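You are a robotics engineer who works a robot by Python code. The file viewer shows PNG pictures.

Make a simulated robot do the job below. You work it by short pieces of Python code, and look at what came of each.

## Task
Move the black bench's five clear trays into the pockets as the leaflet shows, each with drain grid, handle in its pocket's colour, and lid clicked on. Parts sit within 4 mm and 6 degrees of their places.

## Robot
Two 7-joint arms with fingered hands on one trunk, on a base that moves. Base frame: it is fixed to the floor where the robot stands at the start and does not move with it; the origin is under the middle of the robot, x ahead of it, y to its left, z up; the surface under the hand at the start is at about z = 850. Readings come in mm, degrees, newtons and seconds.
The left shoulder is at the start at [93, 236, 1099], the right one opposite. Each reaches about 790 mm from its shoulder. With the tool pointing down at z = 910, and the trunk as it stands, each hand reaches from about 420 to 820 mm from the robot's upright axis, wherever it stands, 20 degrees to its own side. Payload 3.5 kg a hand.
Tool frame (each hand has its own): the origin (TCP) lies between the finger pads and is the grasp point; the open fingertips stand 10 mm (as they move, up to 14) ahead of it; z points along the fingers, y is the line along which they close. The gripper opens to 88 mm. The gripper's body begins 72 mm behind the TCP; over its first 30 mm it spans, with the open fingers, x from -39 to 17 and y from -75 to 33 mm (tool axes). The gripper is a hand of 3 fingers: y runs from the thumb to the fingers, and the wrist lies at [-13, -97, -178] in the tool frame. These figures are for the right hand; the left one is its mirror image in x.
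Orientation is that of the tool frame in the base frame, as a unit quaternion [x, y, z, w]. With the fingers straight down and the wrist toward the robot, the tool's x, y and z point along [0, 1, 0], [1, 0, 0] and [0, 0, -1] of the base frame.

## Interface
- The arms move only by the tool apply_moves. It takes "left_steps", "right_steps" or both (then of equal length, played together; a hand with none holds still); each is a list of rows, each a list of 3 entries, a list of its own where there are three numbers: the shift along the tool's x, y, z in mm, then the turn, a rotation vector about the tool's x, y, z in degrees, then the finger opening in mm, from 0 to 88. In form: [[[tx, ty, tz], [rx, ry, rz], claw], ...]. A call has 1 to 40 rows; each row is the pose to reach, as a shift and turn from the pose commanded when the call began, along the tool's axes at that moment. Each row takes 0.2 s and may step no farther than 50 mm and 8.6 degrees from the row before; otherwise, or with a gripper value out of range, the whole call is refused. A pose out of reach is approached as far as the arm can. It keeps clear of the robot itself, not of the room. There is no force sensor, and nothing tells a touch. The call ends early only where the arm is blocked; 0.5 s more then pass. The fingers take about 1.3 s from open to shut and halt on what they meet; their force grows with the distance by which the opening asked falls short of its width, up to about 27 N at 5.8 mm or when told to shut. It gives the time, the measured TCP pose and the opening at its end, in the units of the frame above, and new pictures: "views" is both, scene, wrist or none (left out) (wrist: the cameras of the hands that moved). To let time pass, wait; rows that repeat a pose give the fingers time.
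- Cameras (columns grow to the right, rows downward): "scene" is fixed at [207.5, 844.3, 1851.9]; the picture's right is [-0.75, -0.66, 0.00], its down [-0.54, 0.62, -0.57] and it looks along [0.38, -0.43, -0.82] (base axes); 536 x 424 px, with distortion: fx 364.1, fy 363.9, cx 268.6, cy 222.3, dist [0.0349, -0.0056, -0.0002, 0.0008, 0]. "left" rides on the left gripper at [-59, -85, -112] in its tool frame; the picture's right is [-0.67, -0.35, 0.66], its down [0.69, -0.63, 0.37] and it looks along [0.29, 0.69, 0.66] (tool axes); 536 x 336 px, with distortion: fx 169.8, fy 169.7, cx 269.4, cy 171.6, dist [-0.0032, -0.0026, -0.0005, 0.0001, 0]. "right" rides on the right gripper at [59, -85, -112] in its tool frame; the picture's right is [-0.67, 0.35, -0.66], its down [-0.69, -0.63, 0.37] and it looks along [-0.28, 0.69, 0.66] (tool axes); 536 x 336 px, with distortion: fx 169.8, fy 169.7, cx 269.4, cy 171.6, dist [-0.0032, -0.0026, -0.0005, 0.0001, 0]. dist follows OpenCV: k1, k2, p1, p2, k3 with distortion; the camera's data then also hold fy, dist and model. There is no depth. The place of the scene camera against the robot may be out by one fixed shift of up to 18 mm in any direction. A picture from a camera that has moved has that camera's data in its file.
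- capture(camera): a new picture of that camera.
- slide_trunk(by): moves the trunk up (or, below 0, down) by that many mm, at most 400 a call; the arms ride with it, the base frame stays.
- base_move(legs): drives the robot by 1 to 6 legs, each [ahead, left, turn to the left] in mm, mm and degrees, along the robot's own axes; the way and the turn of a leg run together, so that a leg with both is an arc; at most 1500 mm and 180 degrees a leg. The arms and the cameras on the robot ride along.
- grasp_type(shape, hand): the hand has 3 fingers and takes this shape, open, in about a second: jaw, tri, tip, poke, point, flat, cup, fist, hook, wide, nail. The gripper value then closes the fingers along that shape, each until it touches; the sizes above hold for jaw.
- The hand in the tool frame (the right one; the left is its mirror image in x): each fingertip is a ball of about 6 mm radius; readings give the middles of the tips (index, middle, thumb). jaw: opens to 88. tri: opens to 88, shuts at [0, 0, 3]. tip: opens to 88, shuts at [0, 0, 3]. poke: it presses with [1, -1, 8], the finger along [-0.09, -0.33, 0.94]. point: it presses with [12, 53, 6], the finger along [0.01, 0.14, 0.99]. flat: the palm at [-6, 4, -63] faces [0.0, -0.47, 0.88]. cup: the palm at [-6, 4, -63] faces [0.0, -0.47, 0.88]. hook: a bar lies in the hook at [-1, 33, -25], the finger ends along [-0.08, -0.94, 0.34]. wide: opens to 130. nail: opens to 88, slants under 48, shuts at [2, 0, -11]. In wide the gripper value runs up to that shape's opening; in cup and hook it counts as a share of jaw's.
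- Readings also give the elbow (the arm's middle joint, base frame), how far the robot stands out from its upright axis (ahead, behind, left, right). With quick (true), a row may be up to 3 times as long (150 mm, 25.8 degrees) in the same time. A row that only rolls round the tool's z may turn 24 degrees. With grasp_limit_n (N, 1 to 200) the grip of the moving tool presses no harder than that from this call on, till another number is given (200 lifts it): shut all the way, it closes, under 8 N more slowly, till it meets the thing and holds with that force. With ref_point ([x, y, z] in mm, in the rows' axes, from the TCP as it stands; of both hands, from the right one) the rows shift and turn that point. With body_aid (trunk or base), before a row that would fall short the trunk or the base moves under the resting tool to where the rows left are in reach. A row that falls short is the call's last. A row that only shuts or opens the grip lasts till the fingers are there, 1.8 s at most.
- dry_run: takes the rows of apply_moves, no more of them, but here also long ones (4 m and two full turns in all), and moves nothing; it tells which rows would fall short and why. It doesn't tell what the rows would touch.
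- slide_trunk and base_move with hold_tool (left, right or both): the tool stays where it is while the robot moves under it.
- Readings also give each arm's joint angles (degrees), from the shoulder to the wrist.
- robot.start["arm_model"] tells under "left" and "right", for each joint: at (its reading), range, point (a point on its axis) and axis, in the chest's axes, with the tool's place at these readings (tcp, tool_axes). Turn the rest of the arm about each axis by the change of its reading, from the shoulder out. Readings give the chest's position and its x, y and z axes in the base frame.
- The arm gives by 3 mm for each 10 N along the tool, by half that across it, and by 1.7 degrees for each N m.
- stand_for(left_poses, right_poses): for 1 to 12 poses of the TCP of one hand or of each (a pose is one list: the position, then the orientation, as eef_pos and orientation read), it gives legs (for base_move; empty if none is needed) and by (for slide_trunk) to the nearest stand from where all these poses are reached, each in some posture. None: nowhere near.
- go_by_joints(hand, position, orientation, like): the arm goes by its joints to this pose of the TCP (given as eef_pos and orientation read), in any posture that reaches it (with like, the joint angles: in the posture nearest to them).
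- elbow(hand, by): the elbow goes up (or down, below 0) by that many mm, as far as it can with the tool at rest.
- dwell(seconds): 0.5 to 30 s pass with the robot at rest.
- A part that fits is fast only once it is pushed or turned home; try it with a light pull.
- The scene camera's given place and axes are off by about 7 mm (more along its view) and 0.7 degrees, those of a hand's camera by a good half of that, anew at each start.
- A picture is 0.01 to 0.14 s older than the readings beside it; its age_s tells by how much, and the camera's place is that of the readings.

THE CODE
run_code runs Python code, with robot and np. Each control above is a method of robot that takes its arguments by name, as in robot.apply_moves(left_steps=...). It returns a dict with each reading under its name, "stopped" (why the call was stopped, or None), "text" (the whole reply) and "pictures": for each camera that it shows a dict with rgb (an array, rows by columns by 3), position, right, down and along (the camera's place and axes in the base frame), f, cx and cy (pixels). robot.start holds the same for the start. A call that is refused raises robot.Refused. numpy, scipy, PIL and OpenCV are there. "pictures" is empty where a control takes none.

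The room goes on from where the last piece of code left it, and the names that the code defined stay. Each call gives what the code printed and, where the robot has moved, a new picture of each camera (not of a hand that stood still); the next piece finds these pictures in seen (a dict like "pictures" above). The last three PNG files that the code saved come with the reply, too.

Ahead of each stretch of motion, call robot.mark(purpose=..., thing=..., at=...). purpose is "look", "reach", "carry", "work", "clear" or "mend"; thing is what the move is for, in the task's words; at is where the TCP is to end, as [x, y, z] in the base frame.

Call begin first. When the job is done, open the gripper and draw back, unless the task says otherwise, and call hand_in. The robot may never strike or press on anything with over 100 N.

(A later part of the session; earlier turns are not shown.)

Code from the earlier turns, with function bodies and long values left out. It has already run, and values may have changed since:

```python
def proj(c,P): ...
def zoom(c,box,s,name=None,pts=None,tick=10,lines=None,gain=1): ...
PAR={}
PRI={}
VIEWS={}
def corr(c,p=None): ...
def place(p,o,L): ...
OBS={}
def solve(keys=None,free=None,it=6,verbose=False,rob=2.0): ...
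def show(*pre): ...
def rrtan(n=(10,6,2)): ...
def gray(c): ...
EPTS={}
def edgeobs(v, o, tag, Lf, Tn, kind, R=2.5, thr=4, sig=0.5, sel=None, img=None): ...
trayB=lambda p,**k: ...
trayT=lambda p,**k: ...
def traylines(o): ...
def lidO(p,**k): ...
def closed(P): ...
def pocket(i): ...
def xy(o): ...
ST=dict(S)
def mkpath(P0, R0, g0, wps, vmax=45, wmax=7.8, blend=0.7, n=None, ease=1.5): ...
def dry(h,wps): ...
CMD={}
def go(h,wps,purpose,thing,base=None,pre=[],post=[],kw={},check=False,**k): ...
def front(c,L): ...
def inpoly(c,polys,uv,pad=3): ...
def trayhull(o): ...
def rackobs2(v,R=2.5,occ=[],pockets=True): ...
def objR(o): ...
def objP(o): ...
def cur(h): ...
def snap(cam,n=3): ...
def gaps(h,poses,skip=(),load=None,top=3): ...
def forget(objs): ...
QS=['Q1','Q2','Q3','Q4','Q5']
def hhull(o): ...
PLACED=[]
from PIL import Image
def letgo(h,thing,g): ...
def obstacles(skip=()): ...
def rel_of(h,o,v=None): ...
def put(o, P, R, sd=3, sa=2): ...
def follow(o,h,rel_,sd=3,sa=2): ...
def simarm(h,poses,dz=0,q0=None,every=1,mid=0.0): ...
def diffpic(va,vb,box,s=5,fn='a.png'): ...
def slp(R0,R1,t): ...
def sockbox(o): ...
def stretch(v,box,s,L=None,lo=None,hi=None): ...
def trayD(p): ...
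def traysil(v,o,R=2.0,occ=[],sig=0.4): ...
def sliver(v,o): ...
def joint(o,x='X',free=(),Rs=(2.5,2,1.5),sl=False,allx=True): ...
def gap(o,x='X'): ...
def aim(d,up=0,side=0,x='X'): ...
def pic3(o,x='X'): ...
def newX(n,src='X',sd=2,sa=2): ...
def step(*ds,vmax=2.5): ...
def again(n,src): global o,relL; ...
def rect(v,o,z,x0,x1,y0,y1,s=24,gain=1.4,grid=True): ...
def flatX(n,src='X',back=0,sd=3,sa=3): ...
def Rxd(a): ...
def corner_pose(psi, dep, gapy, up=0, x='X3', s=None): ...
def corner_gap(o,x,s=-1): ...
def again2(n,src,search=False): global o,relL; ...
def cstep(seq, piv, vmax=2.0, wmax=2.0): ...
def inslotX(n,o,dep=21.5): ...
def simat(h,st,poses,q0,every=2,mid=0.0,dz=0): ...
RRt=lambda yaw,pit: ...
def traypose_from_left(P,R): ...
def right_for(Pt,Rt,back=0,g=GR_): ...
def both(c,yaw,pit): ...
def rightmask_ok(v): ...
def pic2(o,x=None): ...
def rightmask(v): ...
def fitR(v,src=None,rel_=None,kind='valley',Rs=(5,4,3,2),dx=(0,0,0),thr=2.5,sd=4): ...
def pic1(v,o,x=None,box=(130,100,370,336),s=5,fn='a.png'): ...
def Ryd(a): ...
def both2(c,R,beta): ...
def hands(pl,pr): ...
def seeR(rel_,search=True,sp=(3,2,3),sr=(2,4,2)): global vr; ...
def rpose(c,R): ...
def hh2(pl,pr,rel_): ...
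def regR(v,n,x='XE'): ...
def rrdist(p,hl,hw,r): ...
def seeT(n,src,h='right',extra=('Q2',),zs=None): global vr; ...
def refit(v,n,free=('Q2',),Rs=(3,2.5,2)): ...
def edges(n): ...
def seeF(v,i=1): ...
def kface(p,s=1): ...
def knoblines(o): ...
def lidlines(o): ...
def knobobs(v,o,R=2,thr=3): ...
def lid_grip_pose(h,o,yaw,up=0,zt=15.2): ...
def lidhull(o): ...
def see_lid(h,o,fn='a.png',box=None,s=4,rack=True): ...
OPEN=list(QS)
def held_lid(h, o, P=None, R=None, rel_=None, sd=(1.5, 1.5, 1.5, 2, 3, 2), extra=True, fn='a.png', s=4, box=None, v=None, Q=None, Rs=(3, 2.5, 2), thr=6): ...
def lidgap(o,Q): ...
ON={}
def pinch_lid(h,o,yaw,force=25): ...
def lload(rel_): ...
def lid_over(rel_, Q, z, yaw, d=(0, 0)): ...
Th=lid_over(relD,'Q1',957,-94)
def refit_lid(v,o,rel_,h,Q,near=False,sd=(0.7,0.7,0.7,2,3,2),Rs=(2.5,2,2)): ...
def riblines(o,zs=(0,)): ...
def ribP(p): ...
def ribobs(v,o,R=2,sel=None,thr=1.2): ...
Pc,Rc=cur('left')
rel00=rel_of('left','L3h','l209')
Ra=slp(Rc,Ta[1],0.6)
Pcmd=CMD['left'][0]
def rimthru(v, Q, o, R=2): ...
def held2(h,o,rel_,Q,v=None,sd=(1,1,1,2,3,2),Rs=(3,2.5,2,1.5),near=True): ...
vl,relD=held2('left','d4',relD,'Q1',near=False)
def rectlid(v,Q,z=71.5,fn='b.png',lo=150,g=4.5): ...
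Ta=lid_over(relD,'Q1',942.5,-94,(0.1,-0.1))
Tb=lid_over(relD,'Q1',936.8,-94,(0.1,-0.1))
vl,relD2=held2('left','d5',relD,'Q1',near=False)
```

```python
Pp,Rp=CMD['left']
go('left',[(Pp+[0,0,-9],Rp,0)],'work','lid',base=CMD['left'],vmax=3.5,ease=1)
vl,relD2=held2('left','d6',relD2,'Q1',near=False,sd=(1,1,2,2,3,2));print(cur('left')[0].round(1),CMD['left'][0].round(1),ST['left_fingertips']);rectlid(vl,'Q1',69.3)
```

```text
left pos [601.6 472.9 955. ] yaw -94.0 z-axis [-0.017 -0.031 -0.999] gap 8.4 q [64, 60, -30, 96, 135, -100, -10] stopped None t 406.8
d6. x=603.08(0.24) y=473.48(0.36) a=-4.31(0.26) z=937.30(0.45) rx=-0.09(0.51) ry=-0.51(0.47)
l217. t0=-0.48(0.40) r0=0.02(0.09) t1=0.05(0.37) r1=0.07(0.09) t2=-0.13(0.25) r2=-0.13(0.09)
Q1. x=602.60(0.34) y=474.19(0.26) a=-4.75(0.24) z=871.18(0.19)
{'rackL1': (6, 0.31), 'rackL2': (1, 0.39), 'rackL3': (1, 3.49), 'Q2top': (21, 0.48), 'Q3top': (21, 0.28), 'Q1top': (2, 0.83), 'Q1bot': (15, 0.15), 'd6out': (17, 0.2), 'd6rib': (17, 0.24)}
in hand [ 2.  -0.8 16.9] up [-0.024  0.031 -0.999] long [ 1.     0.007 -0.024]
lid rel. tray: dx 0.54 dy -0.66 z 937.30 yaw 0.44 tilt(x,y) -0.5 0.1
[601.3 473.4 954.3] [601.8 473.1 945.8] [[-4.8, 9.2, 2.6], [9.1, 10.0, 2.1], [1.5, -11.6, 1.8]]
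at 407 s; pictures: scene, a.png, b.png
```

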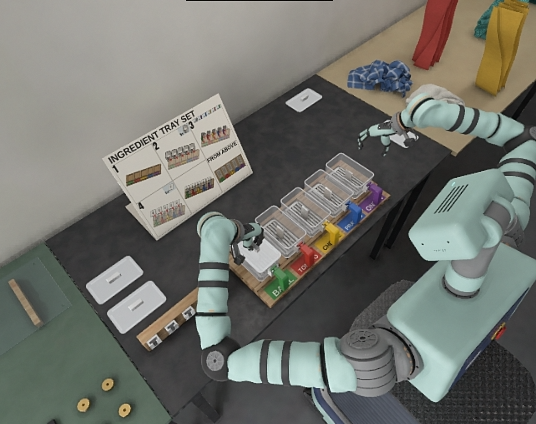

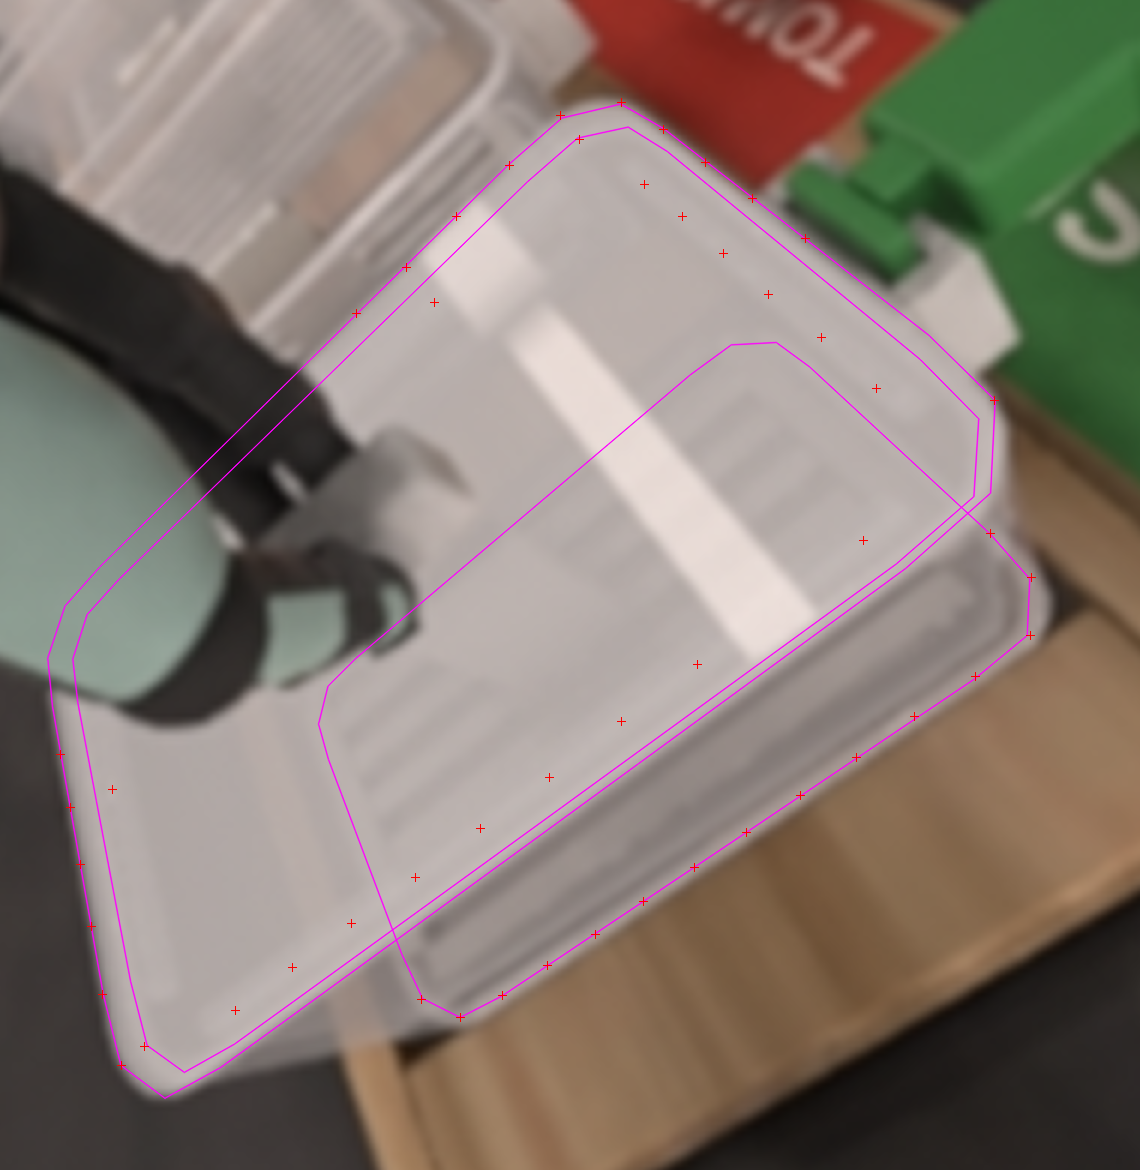

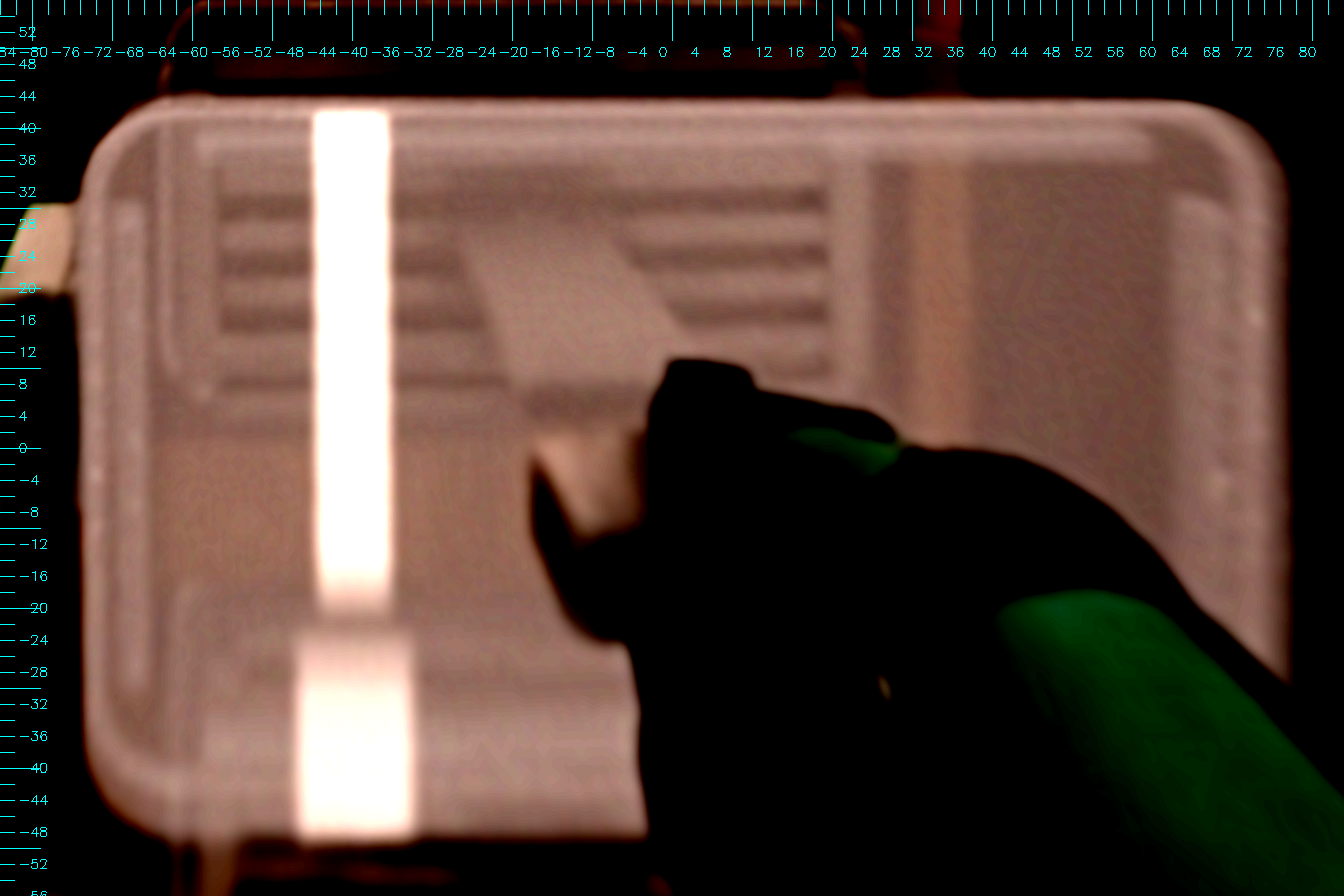

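```python
v_press=vl;Pc,Rc=CMD['left'];zrest=cur('left')[0][2]+0.8
go('left',[(np.r_[Pc[:2],zrest+3.2],Rc,0)],'work','lid',base=CMD['left'],vmax=5,ease=1)
def pullcheck(h,Q,rel_,o):
    v=snap(h,8);follow(o,h,rel_,1.5,2);t=o+'t';put(t,objP(Q),objR(Q),1.0,1.5);PRI[t+'.z']=(PAR[t+'.z']+1.5,3);PRI[t+'.ry']=(0,3)
    for R_ in (3,2.5,2):
        c=corr(v);lh=[lidhull(o)]+[lidhull(q) for q in ON.values()];occ=[trayhull(q) for q in QS]+sum([hhull(h_) for h_ in PLACED],[])+lh
        rackobs2(v,2.5,occ,pockets=False)
        for q in OPEN:
            if q!=Q and abs(int(q[1])-int(Q[1]))<=2: edgeobs(v,q,'top',trayT,rrtan(),'ridge',2.5,sel=~inpoly(c,lh,proj(c,place(PAR,q,trayT(PAR))),2))
        edgeobs(v,t,'bot',trayB,rrtan(),'ridge',R_,sel=~inpoly(c,lh,proj(c,place(PAR,t,trayB(PAR))),2))
        cl=objR(o).T@(c['position']-objP(o));edgeobs(v,o,'out',lidO,rrtan(),'down',R_,thr=5,sig=0.5,sel=(lidO(PAR)[:,1]*np.sign(cl[1])<38));ribobs(v,o,2)
        solve(keys=[k for k in OBS if k[0]==v],free=lambda n:n.split('.')[0] in (o,v,t),it=3,rob=1.0)
    show(o+'.',t+'.');return v
vl=pullcheck('left','Q1',relD2,'d7');print(cur('left')[0].round(1),CMD['left'][0].round(1))
def pairpic(va,vb,box,s=4,fn='a.png',lo=60,hi=225):
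    Image.fromarray(np.hstack([stretch(v,box,s,None,lo=lo,hi=hi) for v in (va,vb)])).save(fn)
pairpic(v_press,vl,(220,85,450,305),3.6);diffpic(v_press,vl,(220,85,450,305),5,'b.png')
```

```text
left pos [603.2 474.5 958.6] yaw -94.0 z-axis [-0.023 -0.029 -0.999] gap 8.2 q [64, 61, -30, 96, 136, -100, -10] stopped None t 408.2
d7. x=603.71(0.25) y=473.71(0.37) a=-3.21(0.25) z=940.47(0.44) rx=-0.20(0.49) ry=-1.24(0.48)
d7t. x=604.30(0.35) y=474.15(0.51) a=-3.82(0.57) z=874.66(1.81) rx=0.29(1.45) ry=-0.85(1.87)
[601.7 473.6 958.6] [601.8 473.1 958.3]
at 408 s; pictures: scene, left, a.png, b.png
```

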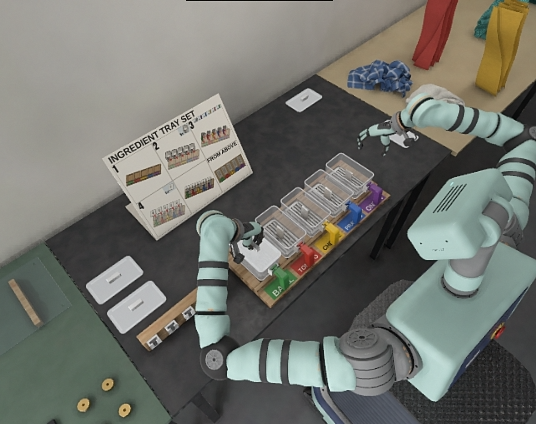

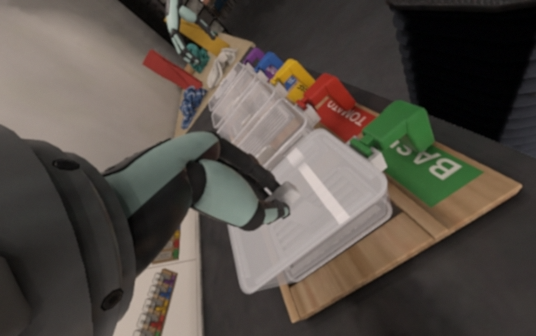

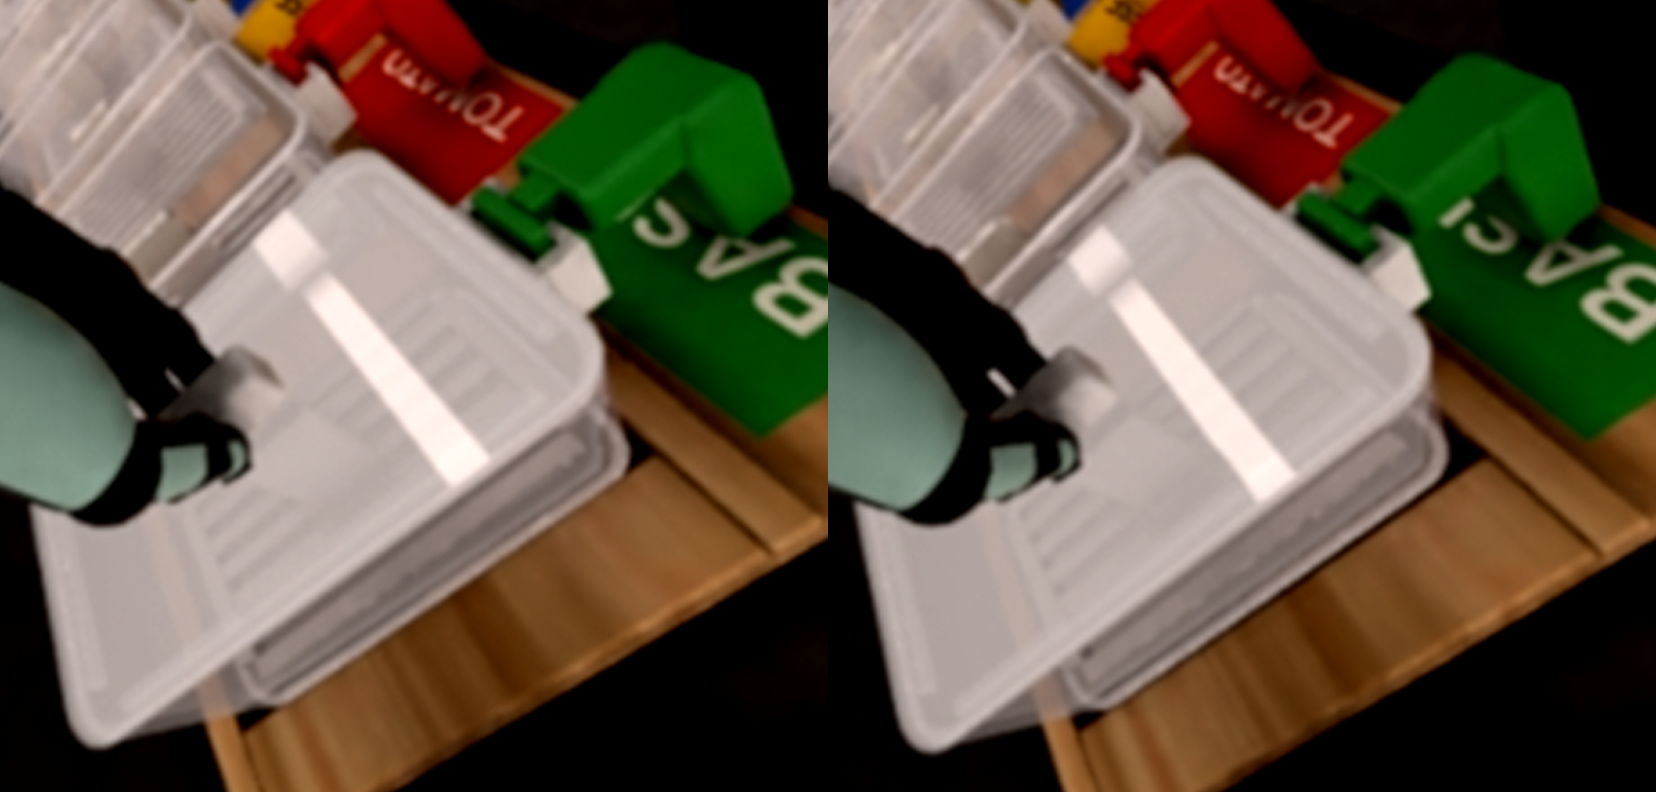

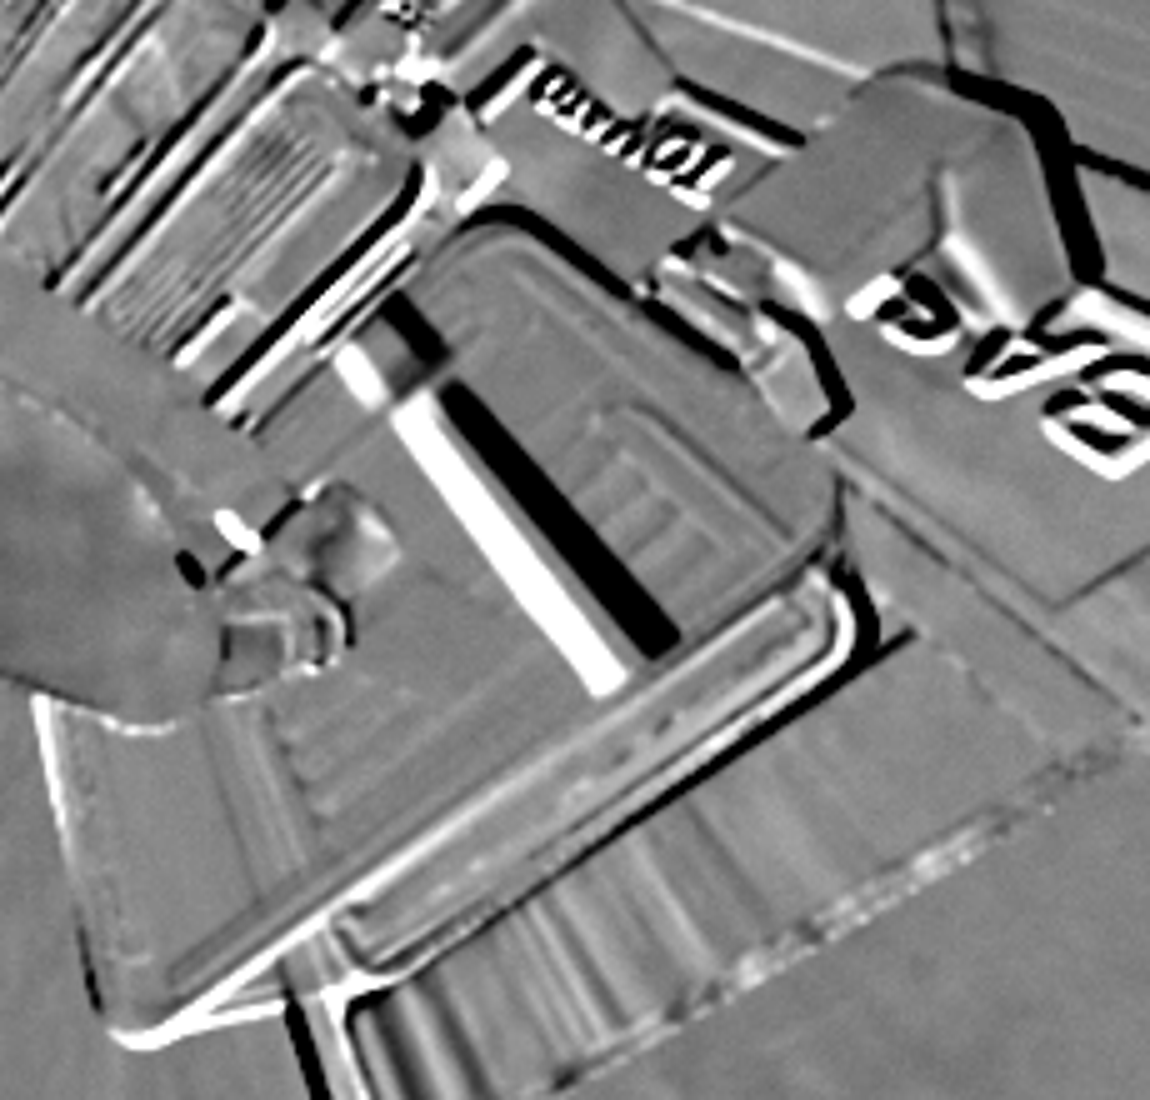

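```python
Pc,Rc=CMD['left']
go('left',[(np.r_[Pc[:2],zrest-0.6],Rc,0)],'work','lid',base=CMD['left'],vmax=4,ease=1)
letgo('left','lid',30)
def see_on(h,Q,o,v=None,fn='a.png',box=None,s=4):
    # lid o lying on tray Q
    v=v or snap(h,6)
    for k in [k for k in OBS if k[1] in (o,Q)]: OBS.pop(k)
    put(o,np.r_[xy(Q),937.3],objR(Q),2,1.5);PRI[o+'.z']=(937.3,2);forget([Q]);PRI[Q+'.z']=(871.15,0.25)
    for R_ in (3,2.5,2):
        c=corr(v);lh=[lidhull(o)]+[lidhull(q) for q in ON.values() if q!=o];occ=[trayhull(q) for q in QS]+sum([hhull(h_) for h_ in PLACED],[])+lh
        rackobs2(v,2.5,occ,pockets=False)
        for q in OPEN:
            if q!=Q and abs(int(q[1])-int(Q[1]))<=2: edgeobs(v,q,'top',trayT,rrtan(),'ridge',2.5,sel=~inpoly(c,lh,proj(c,place(PAR,q,trayT(PAR))),2))
        edgeobs(v,Q,'bot',trayB,rrtan(),'ridge',R_,sel=~inpoly(c,lh,proj(c,place(PAR,Q,trayB(PAR))),2))
        edgeobs(v,o,'out',lidO,rrtan(),'down',R_,thr=5,sig=0.5);ribobs(v,o,2)
        solve(keys=[k for k in OBS if k[0]==v],free=lambda n:n.split('.')[0] in (o,v,Q),it=3,rob=1.0)
    show(o+'.',Q+'.');lidgap(o,Q);print('pocket',pocket(int(Q[1])).round(1));c=corr(v)
    if box is None: u=proj(c,objP(o)).astype(int);x0=int(np.clip(u[0]-140,0,256));y0=int(np.clip(u[1]-120,0,96));box=(x0,y0,x0+280,y0+240)
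    zoom(c,box,s,fn,lines=front(c,lidlines(o)+traylines(Q)[:1]),tick=0);return v
OPEN.remove('Q1');vl=see_on('left','Q1','C1');ON['Q1']='C1'
```

```text
left pos [601.7 472.9 955.3] yaw -94.0 z-axis [-0.021 -0.029 -0.999] gap 8.1 q [64, 61, -30, 96, 136, -100, -10] stopped None t 409.0
left pos [601.6 473.  954.2] yaw -94.0 z-axis [-0.023 -0.029 -0.999] gap 29.3 q [64, 61, -30, 97, 136, -100, -10] stopped None t 410.5
[[-5.3, 20.3, 3.1], [9.5, 21.1, 2.5], [-0.4, -21.5, 2.4]]
C1. x=603.69(0.24) y=473.23(0.35) a=-3.15(0.23) z=937.55(0.43) rx=-0.37(0.43) ry=-0.28(0.44)
Q1. x=602.86(0.35) y=473.79(0.26) a=-3.77(0.24) z=871.18(0.24)
lid rel. tray: dx 0.86 dy -0.51 z 937.55 yaw 0.62 tilt(x,y) -0.3 0.4
pocket [604.2 473.5 869.8]
at 411 s; pictures: scene, left, a.png
```

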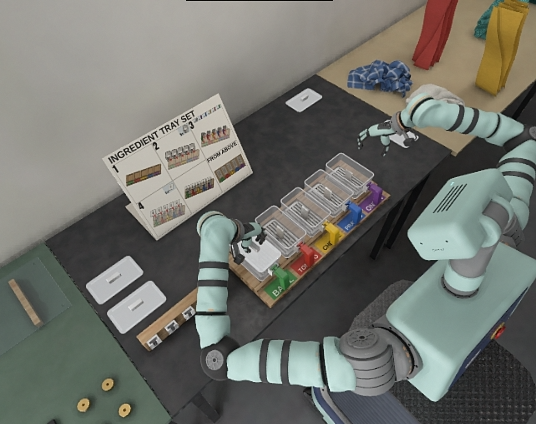

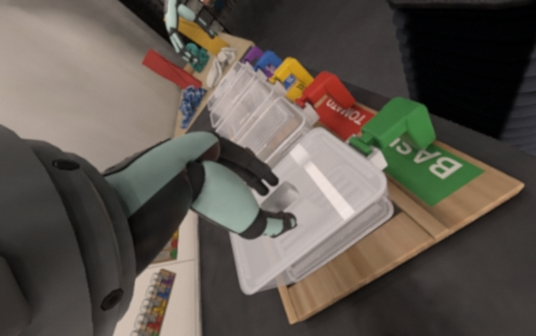

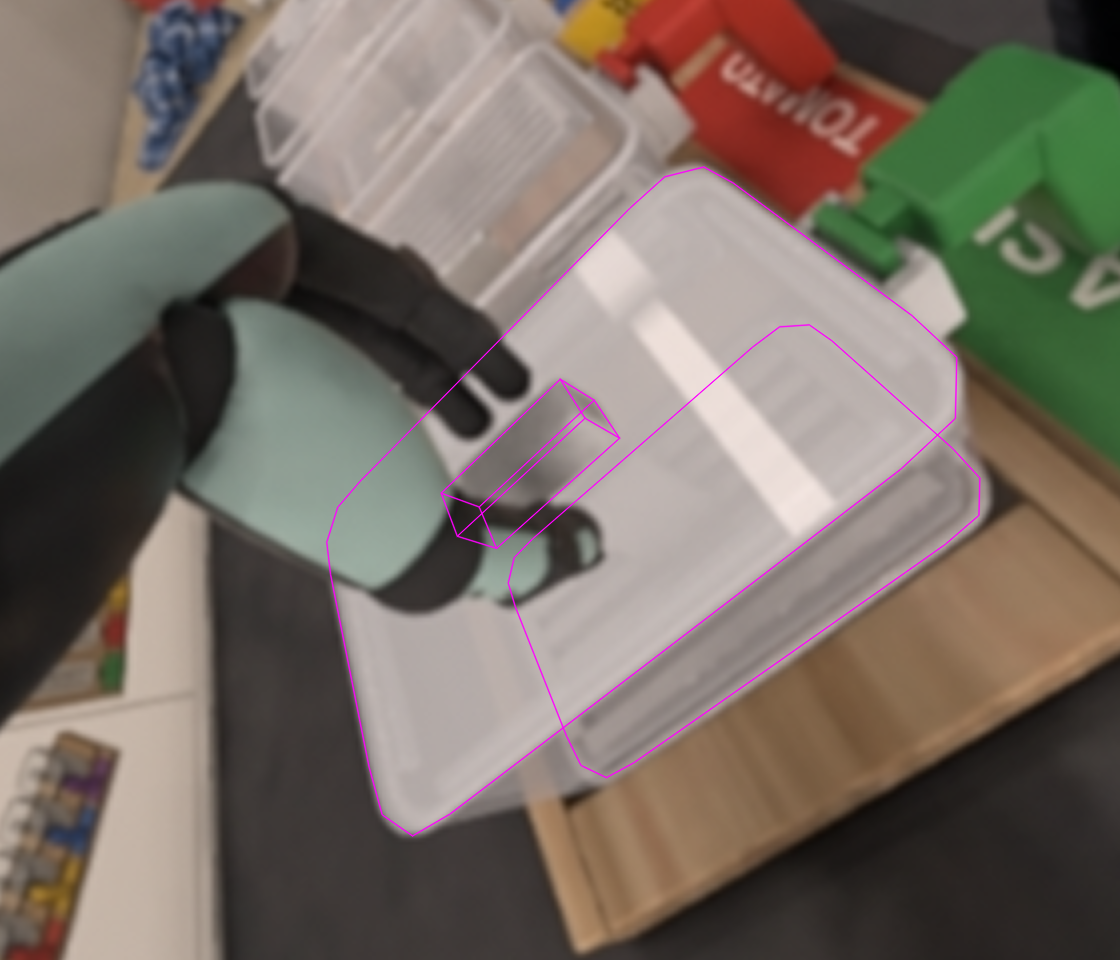

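```python
_obst1=obstacles
def obstacles(skip=()):
    B=_obst1(skip)
    for Q,o_ in ON.items():
        if o_ not in skip: B[o_]=(place(PAR,o_,[0,0,4]),objR(o_),np.array([75,45.5,4]));B[o_+'k']=(place(PAR,o_,[0,0,14]),objR(o_),np.array([20,6.5,7]))
    return B
Pc,Rc=CMD['left'];Pg,Rg=lid_grip_pose('left','L2',-4,50)
w=[(Pc+[0,0,45],Rc,30),(np.array([690,640,1010.]),slp(Rc,Rg,0.5),34),(Pg+[-8,-15,45],slp(Rc,Rg,0.95),36),(Pg,Rg,36)]
ps=mkpath(Pc,Rc,30,w,vmax=42,blend=0.8,ease=1.5);t=dry('left',ps);g=gaps('left',ps[1:]);print(len(ps),t,g);simarm('left',ps,every=4,mid=0.03)
assert 'every row' in t and g[0][1][0]>6
go('left',w,'reach','lid',base=CMD['left'],vmax=42,blend=0.8,ease=1.5);print(ST['left_elbow'])
vl=see_lid('left','L2',s=4,rack=False)
```

```text
15 every row is in reach [('C1k', (np.float64(32.1), 0, 4)), ('L2k', (np.float64(39.8), 13, 4)), ('C1', (np.float64(43.7), 0, 8))]
0 [602, 473, 968] e0 [66, 62, -31, 96, 137, -100, -10] elbow [428, 759, 1044] wrist [624, 573, 1143]
4 [649, 563, 1005] e0 [65, 73, -29, 90, 134, -94, -3] elbow [398, 799, 1081] wrist [630, 662, 1181]
8 [704, 674, 1000] e0 [60, 78, -26, 80, 121, -88, 7] elbow [375, 819, 1087] wrist [639, 748, 1177]
12 [751, 781, 966] e0 [59, 76, -25, 65, 102, -81, 19] elbow [379, 815, 1074] wrist [658, 811, 1143]
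14 [760, 800, 922] e0 [55, 72, -23, 61, 95, -76, 20] elbow [382, 810, 1053] wrist [665, 821, 1099]
left pos [760.9 801.2 922.3] yaw -5.1 z-axis [-0.    -0.006 -1.   ] gap 35.3 q [57, 76, -31, 63, 100, -71, 19] stopped None t 414.3
[374.5, 817.8, 1067.4]
L2. x=759.11(0.70) y=801.07(0.69) a=85.11(0.24)
l220. t0=-0.04(0.53) r0=-0.02(0.14) t1=-0.01(0.57) r1=-0.06(0.13) t2=0.73(0.50) r2=0.04(0.14)
{'L2out': (34, 0.28), 'L2knob': (12, 0.44)}
at 414 s; pictures: scene, left, a.png
```

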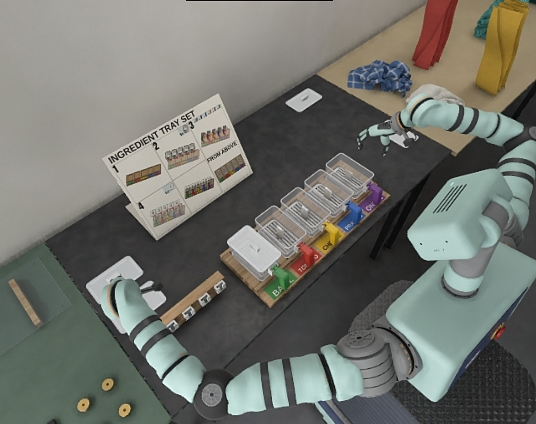

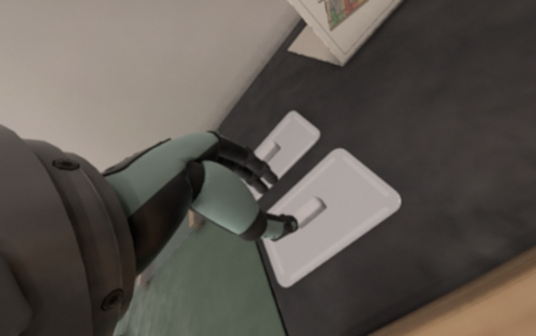

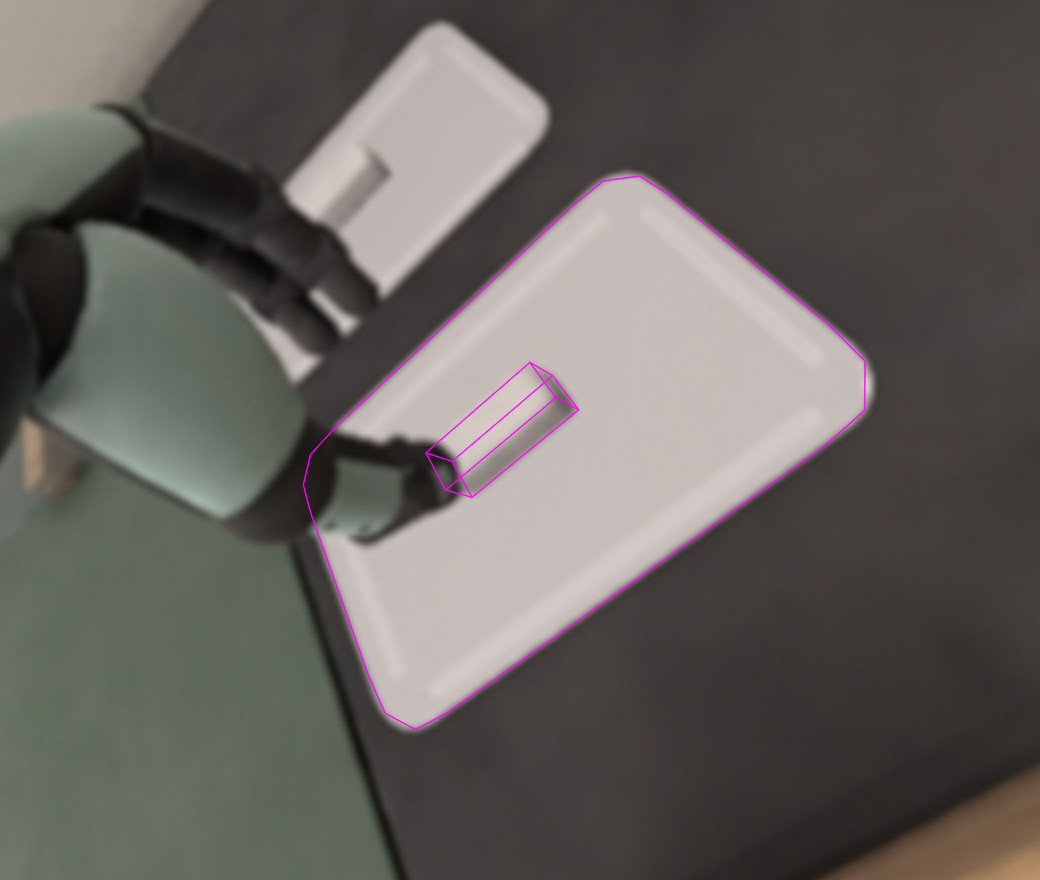

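```python
vl,relD=pinch_lid('left','L2',-4);assert 5<ST['left_finger_gap']<14
Pc,Rc=cur('left');Th=lid_over(relD,'Q2',953,-94)
w=[(Pc+[0,0,60],Rc,0),(Pc+[-25,-60,130],slp(Rc,Th[1],0.15),0),(Th[0]+[12,40,32],slp(Rc,Th[1],0.97),0),(Th[0]+[0,0,20],Th[1],0),(*Th,0)]
ps=mkpath(Pc,Rc,0,w,vmax=38,wmax=7,blend=0.9,ease=2);t=dry('left',ps);g=gaps('left',ps[1:],load=lload(relD));print(len(ps),t,g);simarm('left',ps,every=6,mid=0.03)
assert 'every row' in t and g[0][1][0]>6
go('left',w,'carry','lid',vmax=38,wmax=7,blend=0.9,ease=2);print(ST['left_elbow'])
vl,relD=held2('left','e1',relD,'Q2');rectlid(vl,'Q2',85)
```

```text
left pos [759.4 800.6 871.4] yaw -4.6 z-axis [-0.003  0.    -1.   ] gap 4.8 q [53, 74, -31, 62, 96, -65, 18] stopped None t 417.3
[[-5.2, 6.3, 3.2], [9.8, 8.8, 2.9], [-0.2, -12.5, 1.9]]
L2h. x=757.86(0.63) y=802.08(0.64) a=84.18(0.23) z=853.72(0.49) rx=-0.49(0.44) ry=-0.59(0.39)
l221. t0=-0.02(0.55) r0=0.03(0.14) t1=0.32(0.57) r1=-0.00(0.14) t2=0.18(0.52) r2=0.00(0.15)
{'L2hout': (31, 0.17), 'L2hknob': (4, 0.3)}
in hand [ 2.4 -2.1 17.5] up [-0.011 -0.013 -1.   ] long [ 1.     0.024 -0.011]
left [[-7.3, -8.8, 14.3], [7.8, -10.9, 14.4], [-2.7, 10.1, 15.8]]
Traceback (most recent call last):
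  File "code264", line 1, in <module>
    vl,relD=pinch_lid('left','L2',-4);assert 5<ST['left_finger_gap']<14
                                             ^^^^^^^^^^^^^^^^^^^^^^^^^^
AssertionError
at 417 s; pictures: scene, left, a.png
```

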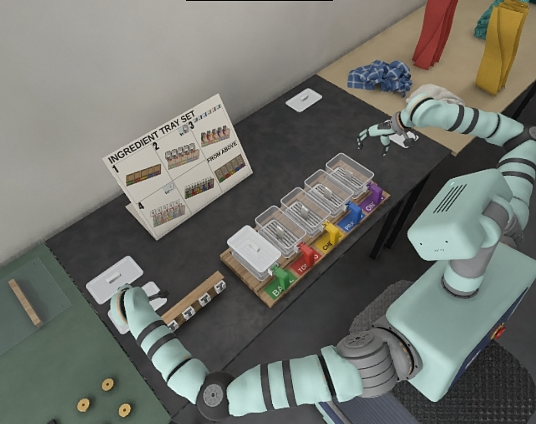

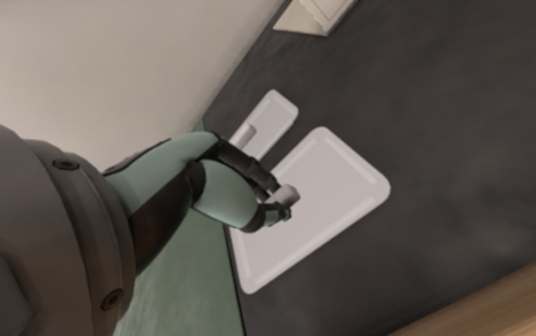

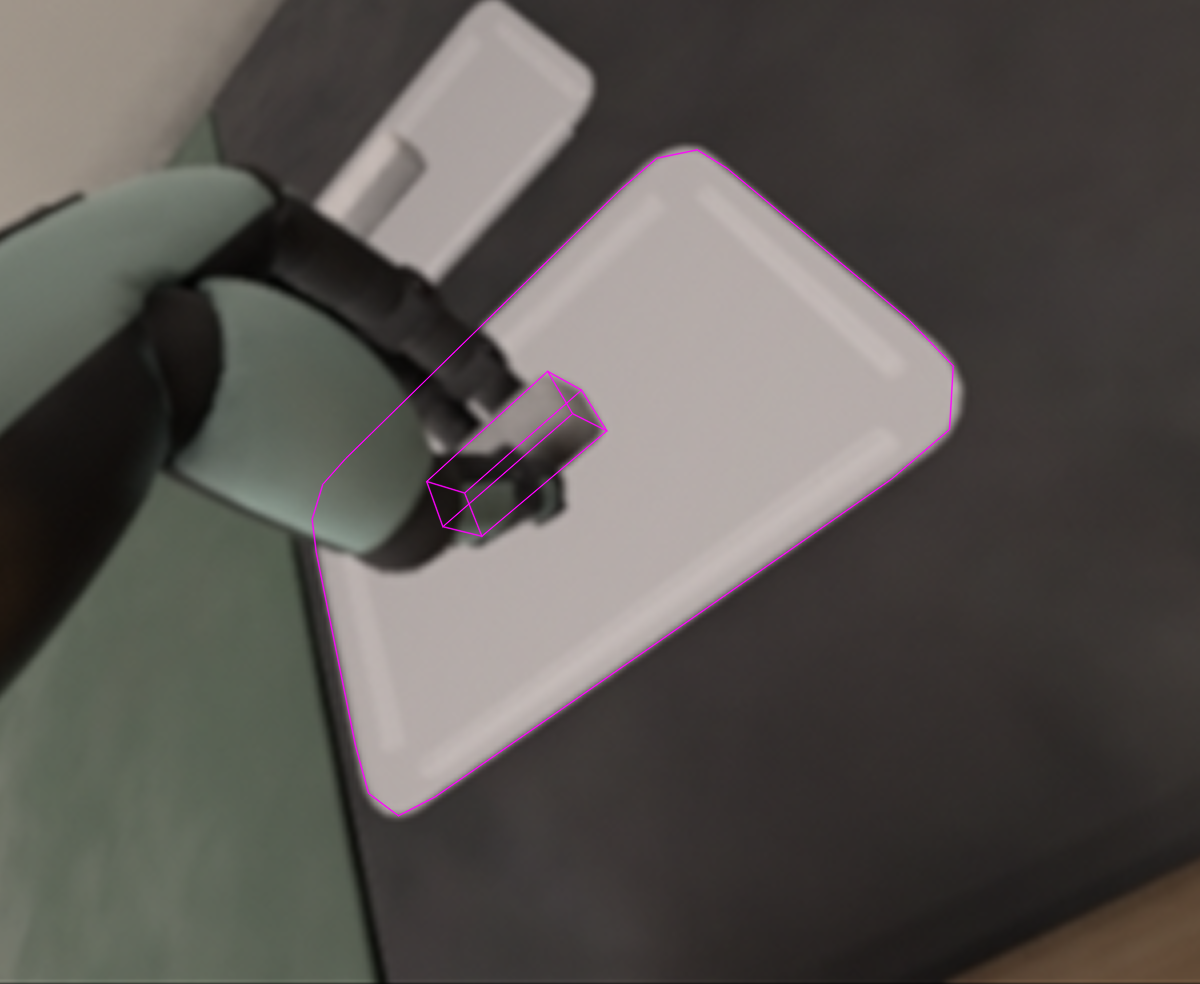

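```python
Pc,Rc=cur('left');Th=lid_over(relD,'Q2',953,-94)
w=[(Pc+[0,0,60],Rc,0),(Pc+[-25,-60,130],slp(Rc,Th[1],0.15),0),(Th[0]+[12,40,32],slp(Rc,Th[1],0.97),0),(Th[0]+[0,0,20],Th[1],0),(*Th,0)]
ps=mkpath(Pc,Rc,0,w,vmax=38,wmax=7,blend=0.9,ease=2);t=dry('left',ps);g=gaps('left',ps[1:],load=lload(relD));print(len(ps),t,g);simarm('left',ps,every=6,mid=0.03)
assert 'every row' in t and g[0][1][0]>6
go('left',w,'carry','lid',vmax=38,wmax=7,blend=0.9,ease=2);print(ST['left_elbow'])
vl,relD=held2('left','e1',relD,'Q2',sd=(1,1,1,3,3,2),Rs=(4,3,2.5,2,1.5));rectlid(vl,'Q2',85)
```

```text
19 every row is in reach [('Q2', (np.float64(11.8), 17, 22)), ('J2', (np.float64(14.7), 17, 19)), ('Q2s', (np.float64(16.8), 17, 19))]
0 [760, 799, 880] e0 [53, 73, -30, 62, 95, -67, 18] elbow [378, 812, 1046] wrist [665, 820, 1058]
6 [714, 686, 1001] e0 [59, 77, -23, 81, 113, -89, 19] elbow [378, 817, 1081] wrist [638, 745, 1180]
12 [644, 501, 1002] e0 [70, 66, -32, 95, 126, -95, 8] elbow [425, 771, 1071] wrist [624, 595, 1181]
18 [593, 361, 971] e0 [79, 49, -43, 94, 127, -93, 0] elbow [472, 686, 1057] wrist [615, 454, 1149]
left pos [592.5 361.6 968.9] yaw -94.5 z-axis [-0.007  0.014 -1.   ] gap 4.6 q [77, 48, -40, 95, 126, -97, 2] stopped None t 422.2
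[470.8, 683.3, 1046.9]
e1. x=596.24(0.23) y=364.36(0.30) a=-4.85(0.22) z=951.22(0.40) rx=3.64(0.43) ry=-0.84(0.43)
l222. t0=0.13(0.37) r0=0.03(0.07) t1=0.22(0.33) r1=0.05(0.08) t2=0.82(0.21) r2=0.16(0.07)
Q2. x=596.26(0.35) y=364.05(0.21) a=-5.15(0.17) z=871.20(0.19)
{'rackL1': (5, 0.16), 'rackL2': (6, 0.12), 'rackL3': (4, 0.4), 'rackL4': (1, 0.27), 'rackL5': (1, 1.33), 'Q3top': (22, 0.26), 'Q4top': (27, 0.22), 'Q2top': (15, 0.21), 'Q2bot': (14, 0.27), 'e1out': (30, 0.44), 'e1rib': (24, 1.34)}
in hand [ 3.5 -2.5 17.5] up [-0.024  0.049 -0.999] long [ 1.     0.012 -0.023]
lid rel. tray: dx -0.05 dy 0.31 z 951.22 yaw 0.31 tilt(x,y) -0.8 -3.6
at 422 s; pictures: scene, left, a.png, b.png
```

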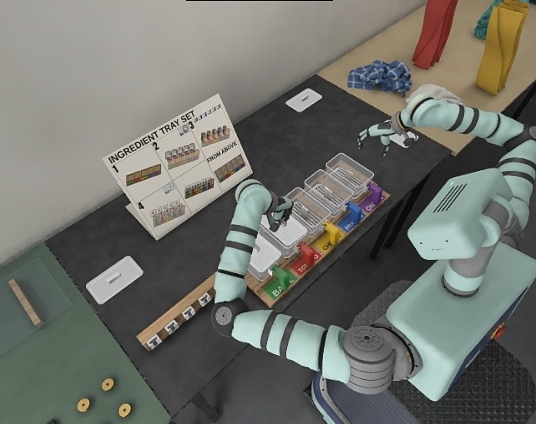

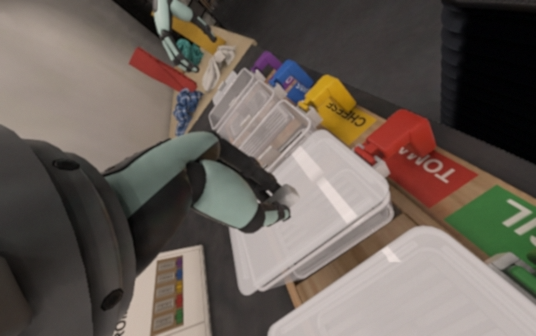

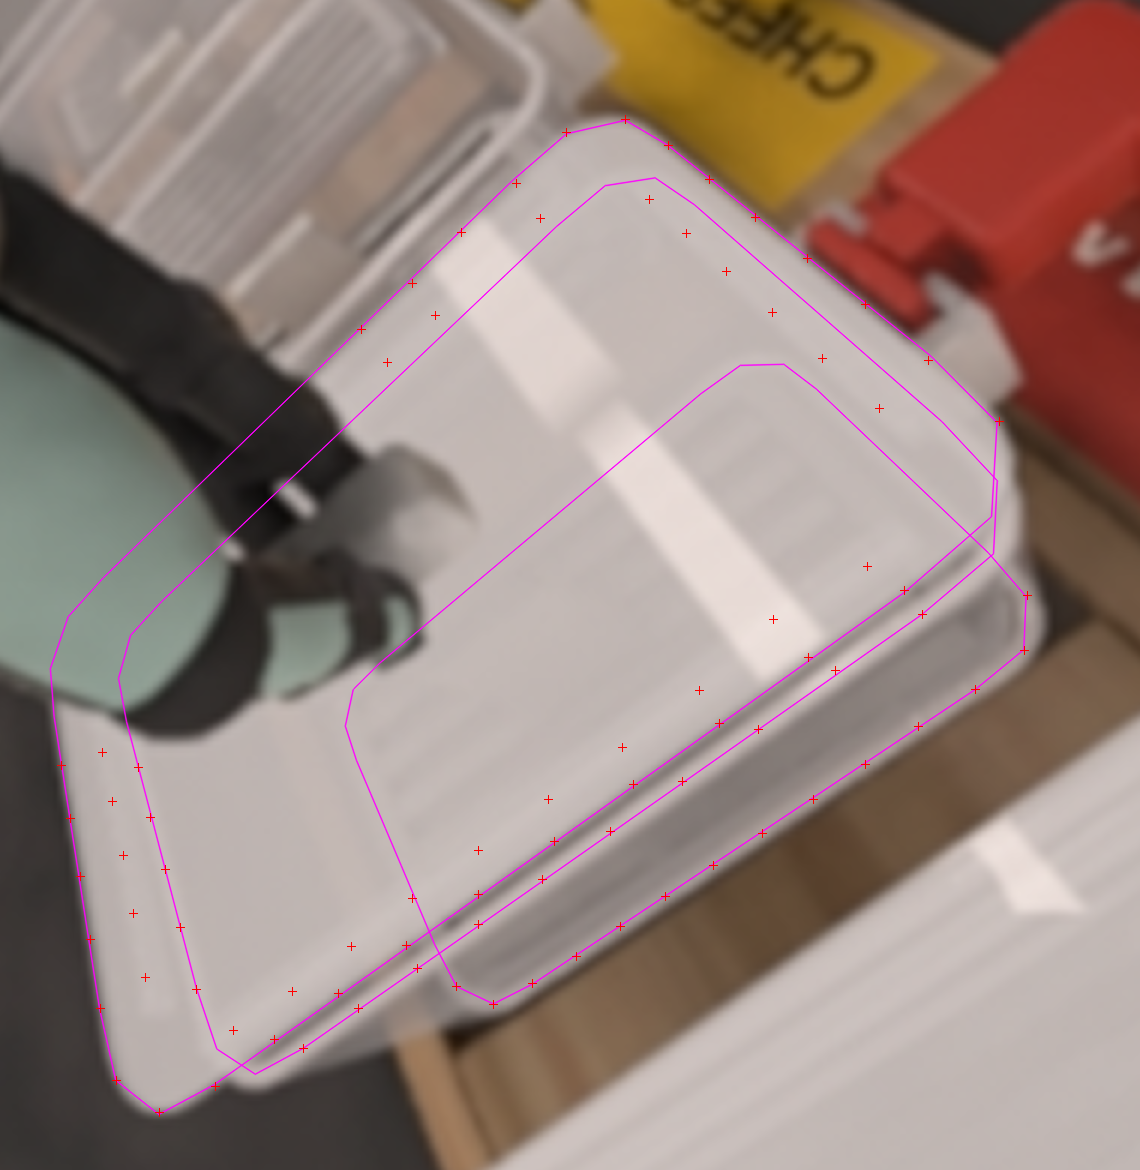

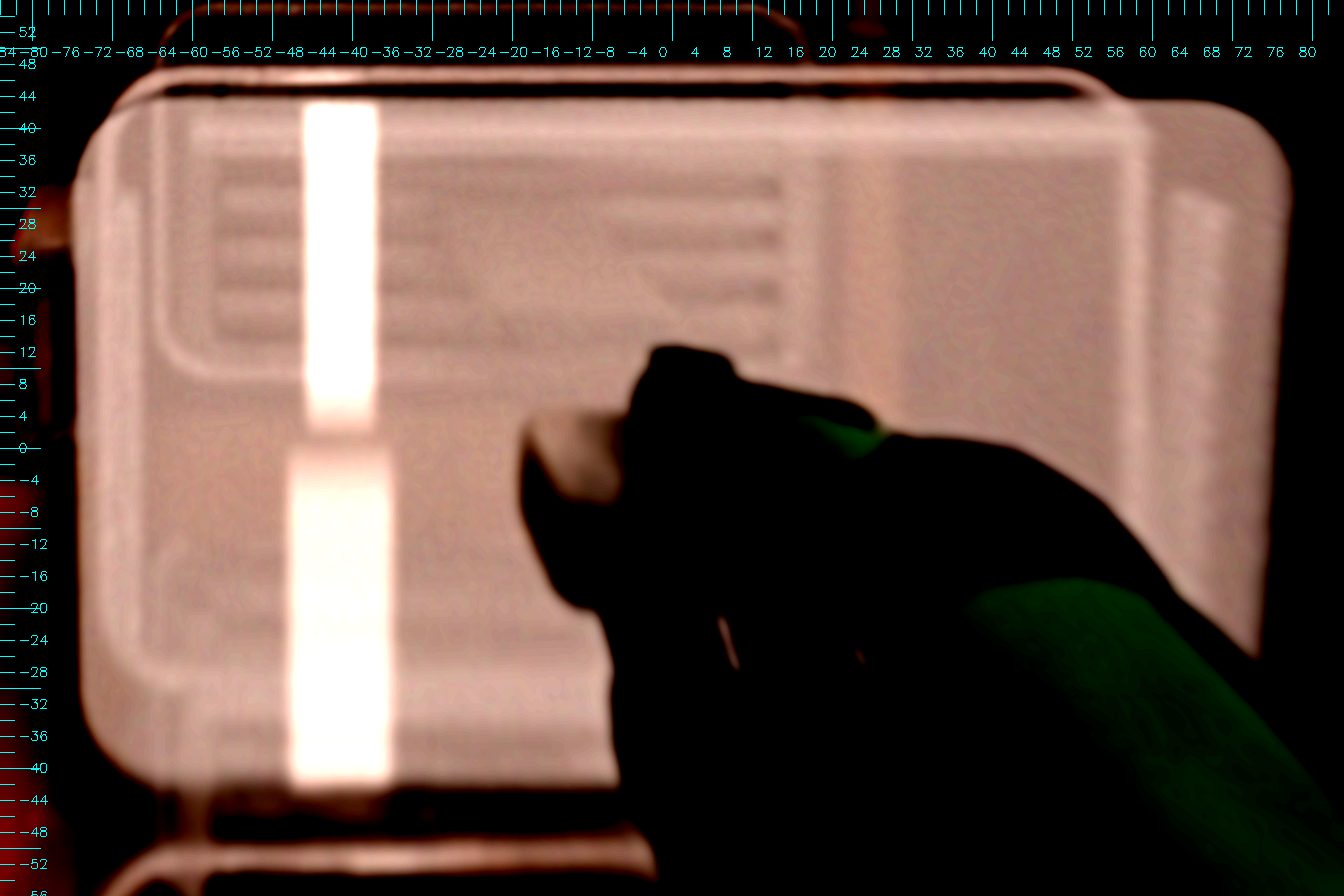

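```python
import inspect
print(cur('left'), CMD['left'][0])
```

```text
(array([592.71188731, 361.81785241, 968.70065261]), array([[ 0.9973394 , -0.0725378 , -0.00723811],
       [-0.07242575, -0.99726549,  0.01469894],
       [-0.00828455, -0.0141356 , -0.99986577]])) [593.26466616 361.09683008 970.51849596]
at 422 s; pictures: none, as the robot has not moved
```

```python
h='left';Q='Q2'
go(h,[(*lid_over(relD,Q,945,-94),0)],'carry','lid',vmax=5,wmax=1.2,ease=1)
vl,relD=held2(h,'e2',relD,Q,near=False);rectlid(vl,Q,76.3)
```

```text
left pos [593.5 364.  964.3] yaw -94.8 z-axis [-0.034 -0.045 -0.998] gap 5.0 q [73, 47, -36, 94, 127, -96, -1] stopped None t 423.5
e2. x=597.03(0.28) y=364.57(0.43) a=-6.89(0.32) z=946.48(0.53) rx=2.74(0.55) ry=0.87(0.51)
l223. t0=0.35(0.40) r0=0.10(0.08) t1=0.04(0.34) r1=-0.05(0.08) t2=-0.20(0.22) r2=0.24(0.08)
Q2. x=596.37(0.27) y=363.98(0.22) a=-5.29(0.21) z=871.16(0.20)
{'rackL1': (5, 0.13), 'rackL2': (6, 0.23), 'rackL3': (2, 0.35), 'rackL4': (1, 0.31), 'Q3top': (21, 0.29), 'Q4top': (26, 0.15), 'Q2top': (4, 0.58), 'Q2bot': (14, 0.18), 'e2out': (11, 0.37), 'e2rib': (15, 0.4)}
in hand [ 3.6 -2.7 17. ] up [-0.019  0.098 -0.995] long [ 0.999  0.038 -0.016]
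lid rel. tray: dx 0.60 dy 0.65 z 946.48 yaw -1.59 tilt(x,y) 0.8 -2.8
at 424 s; pictures: scene, left, a.png, b.png
```

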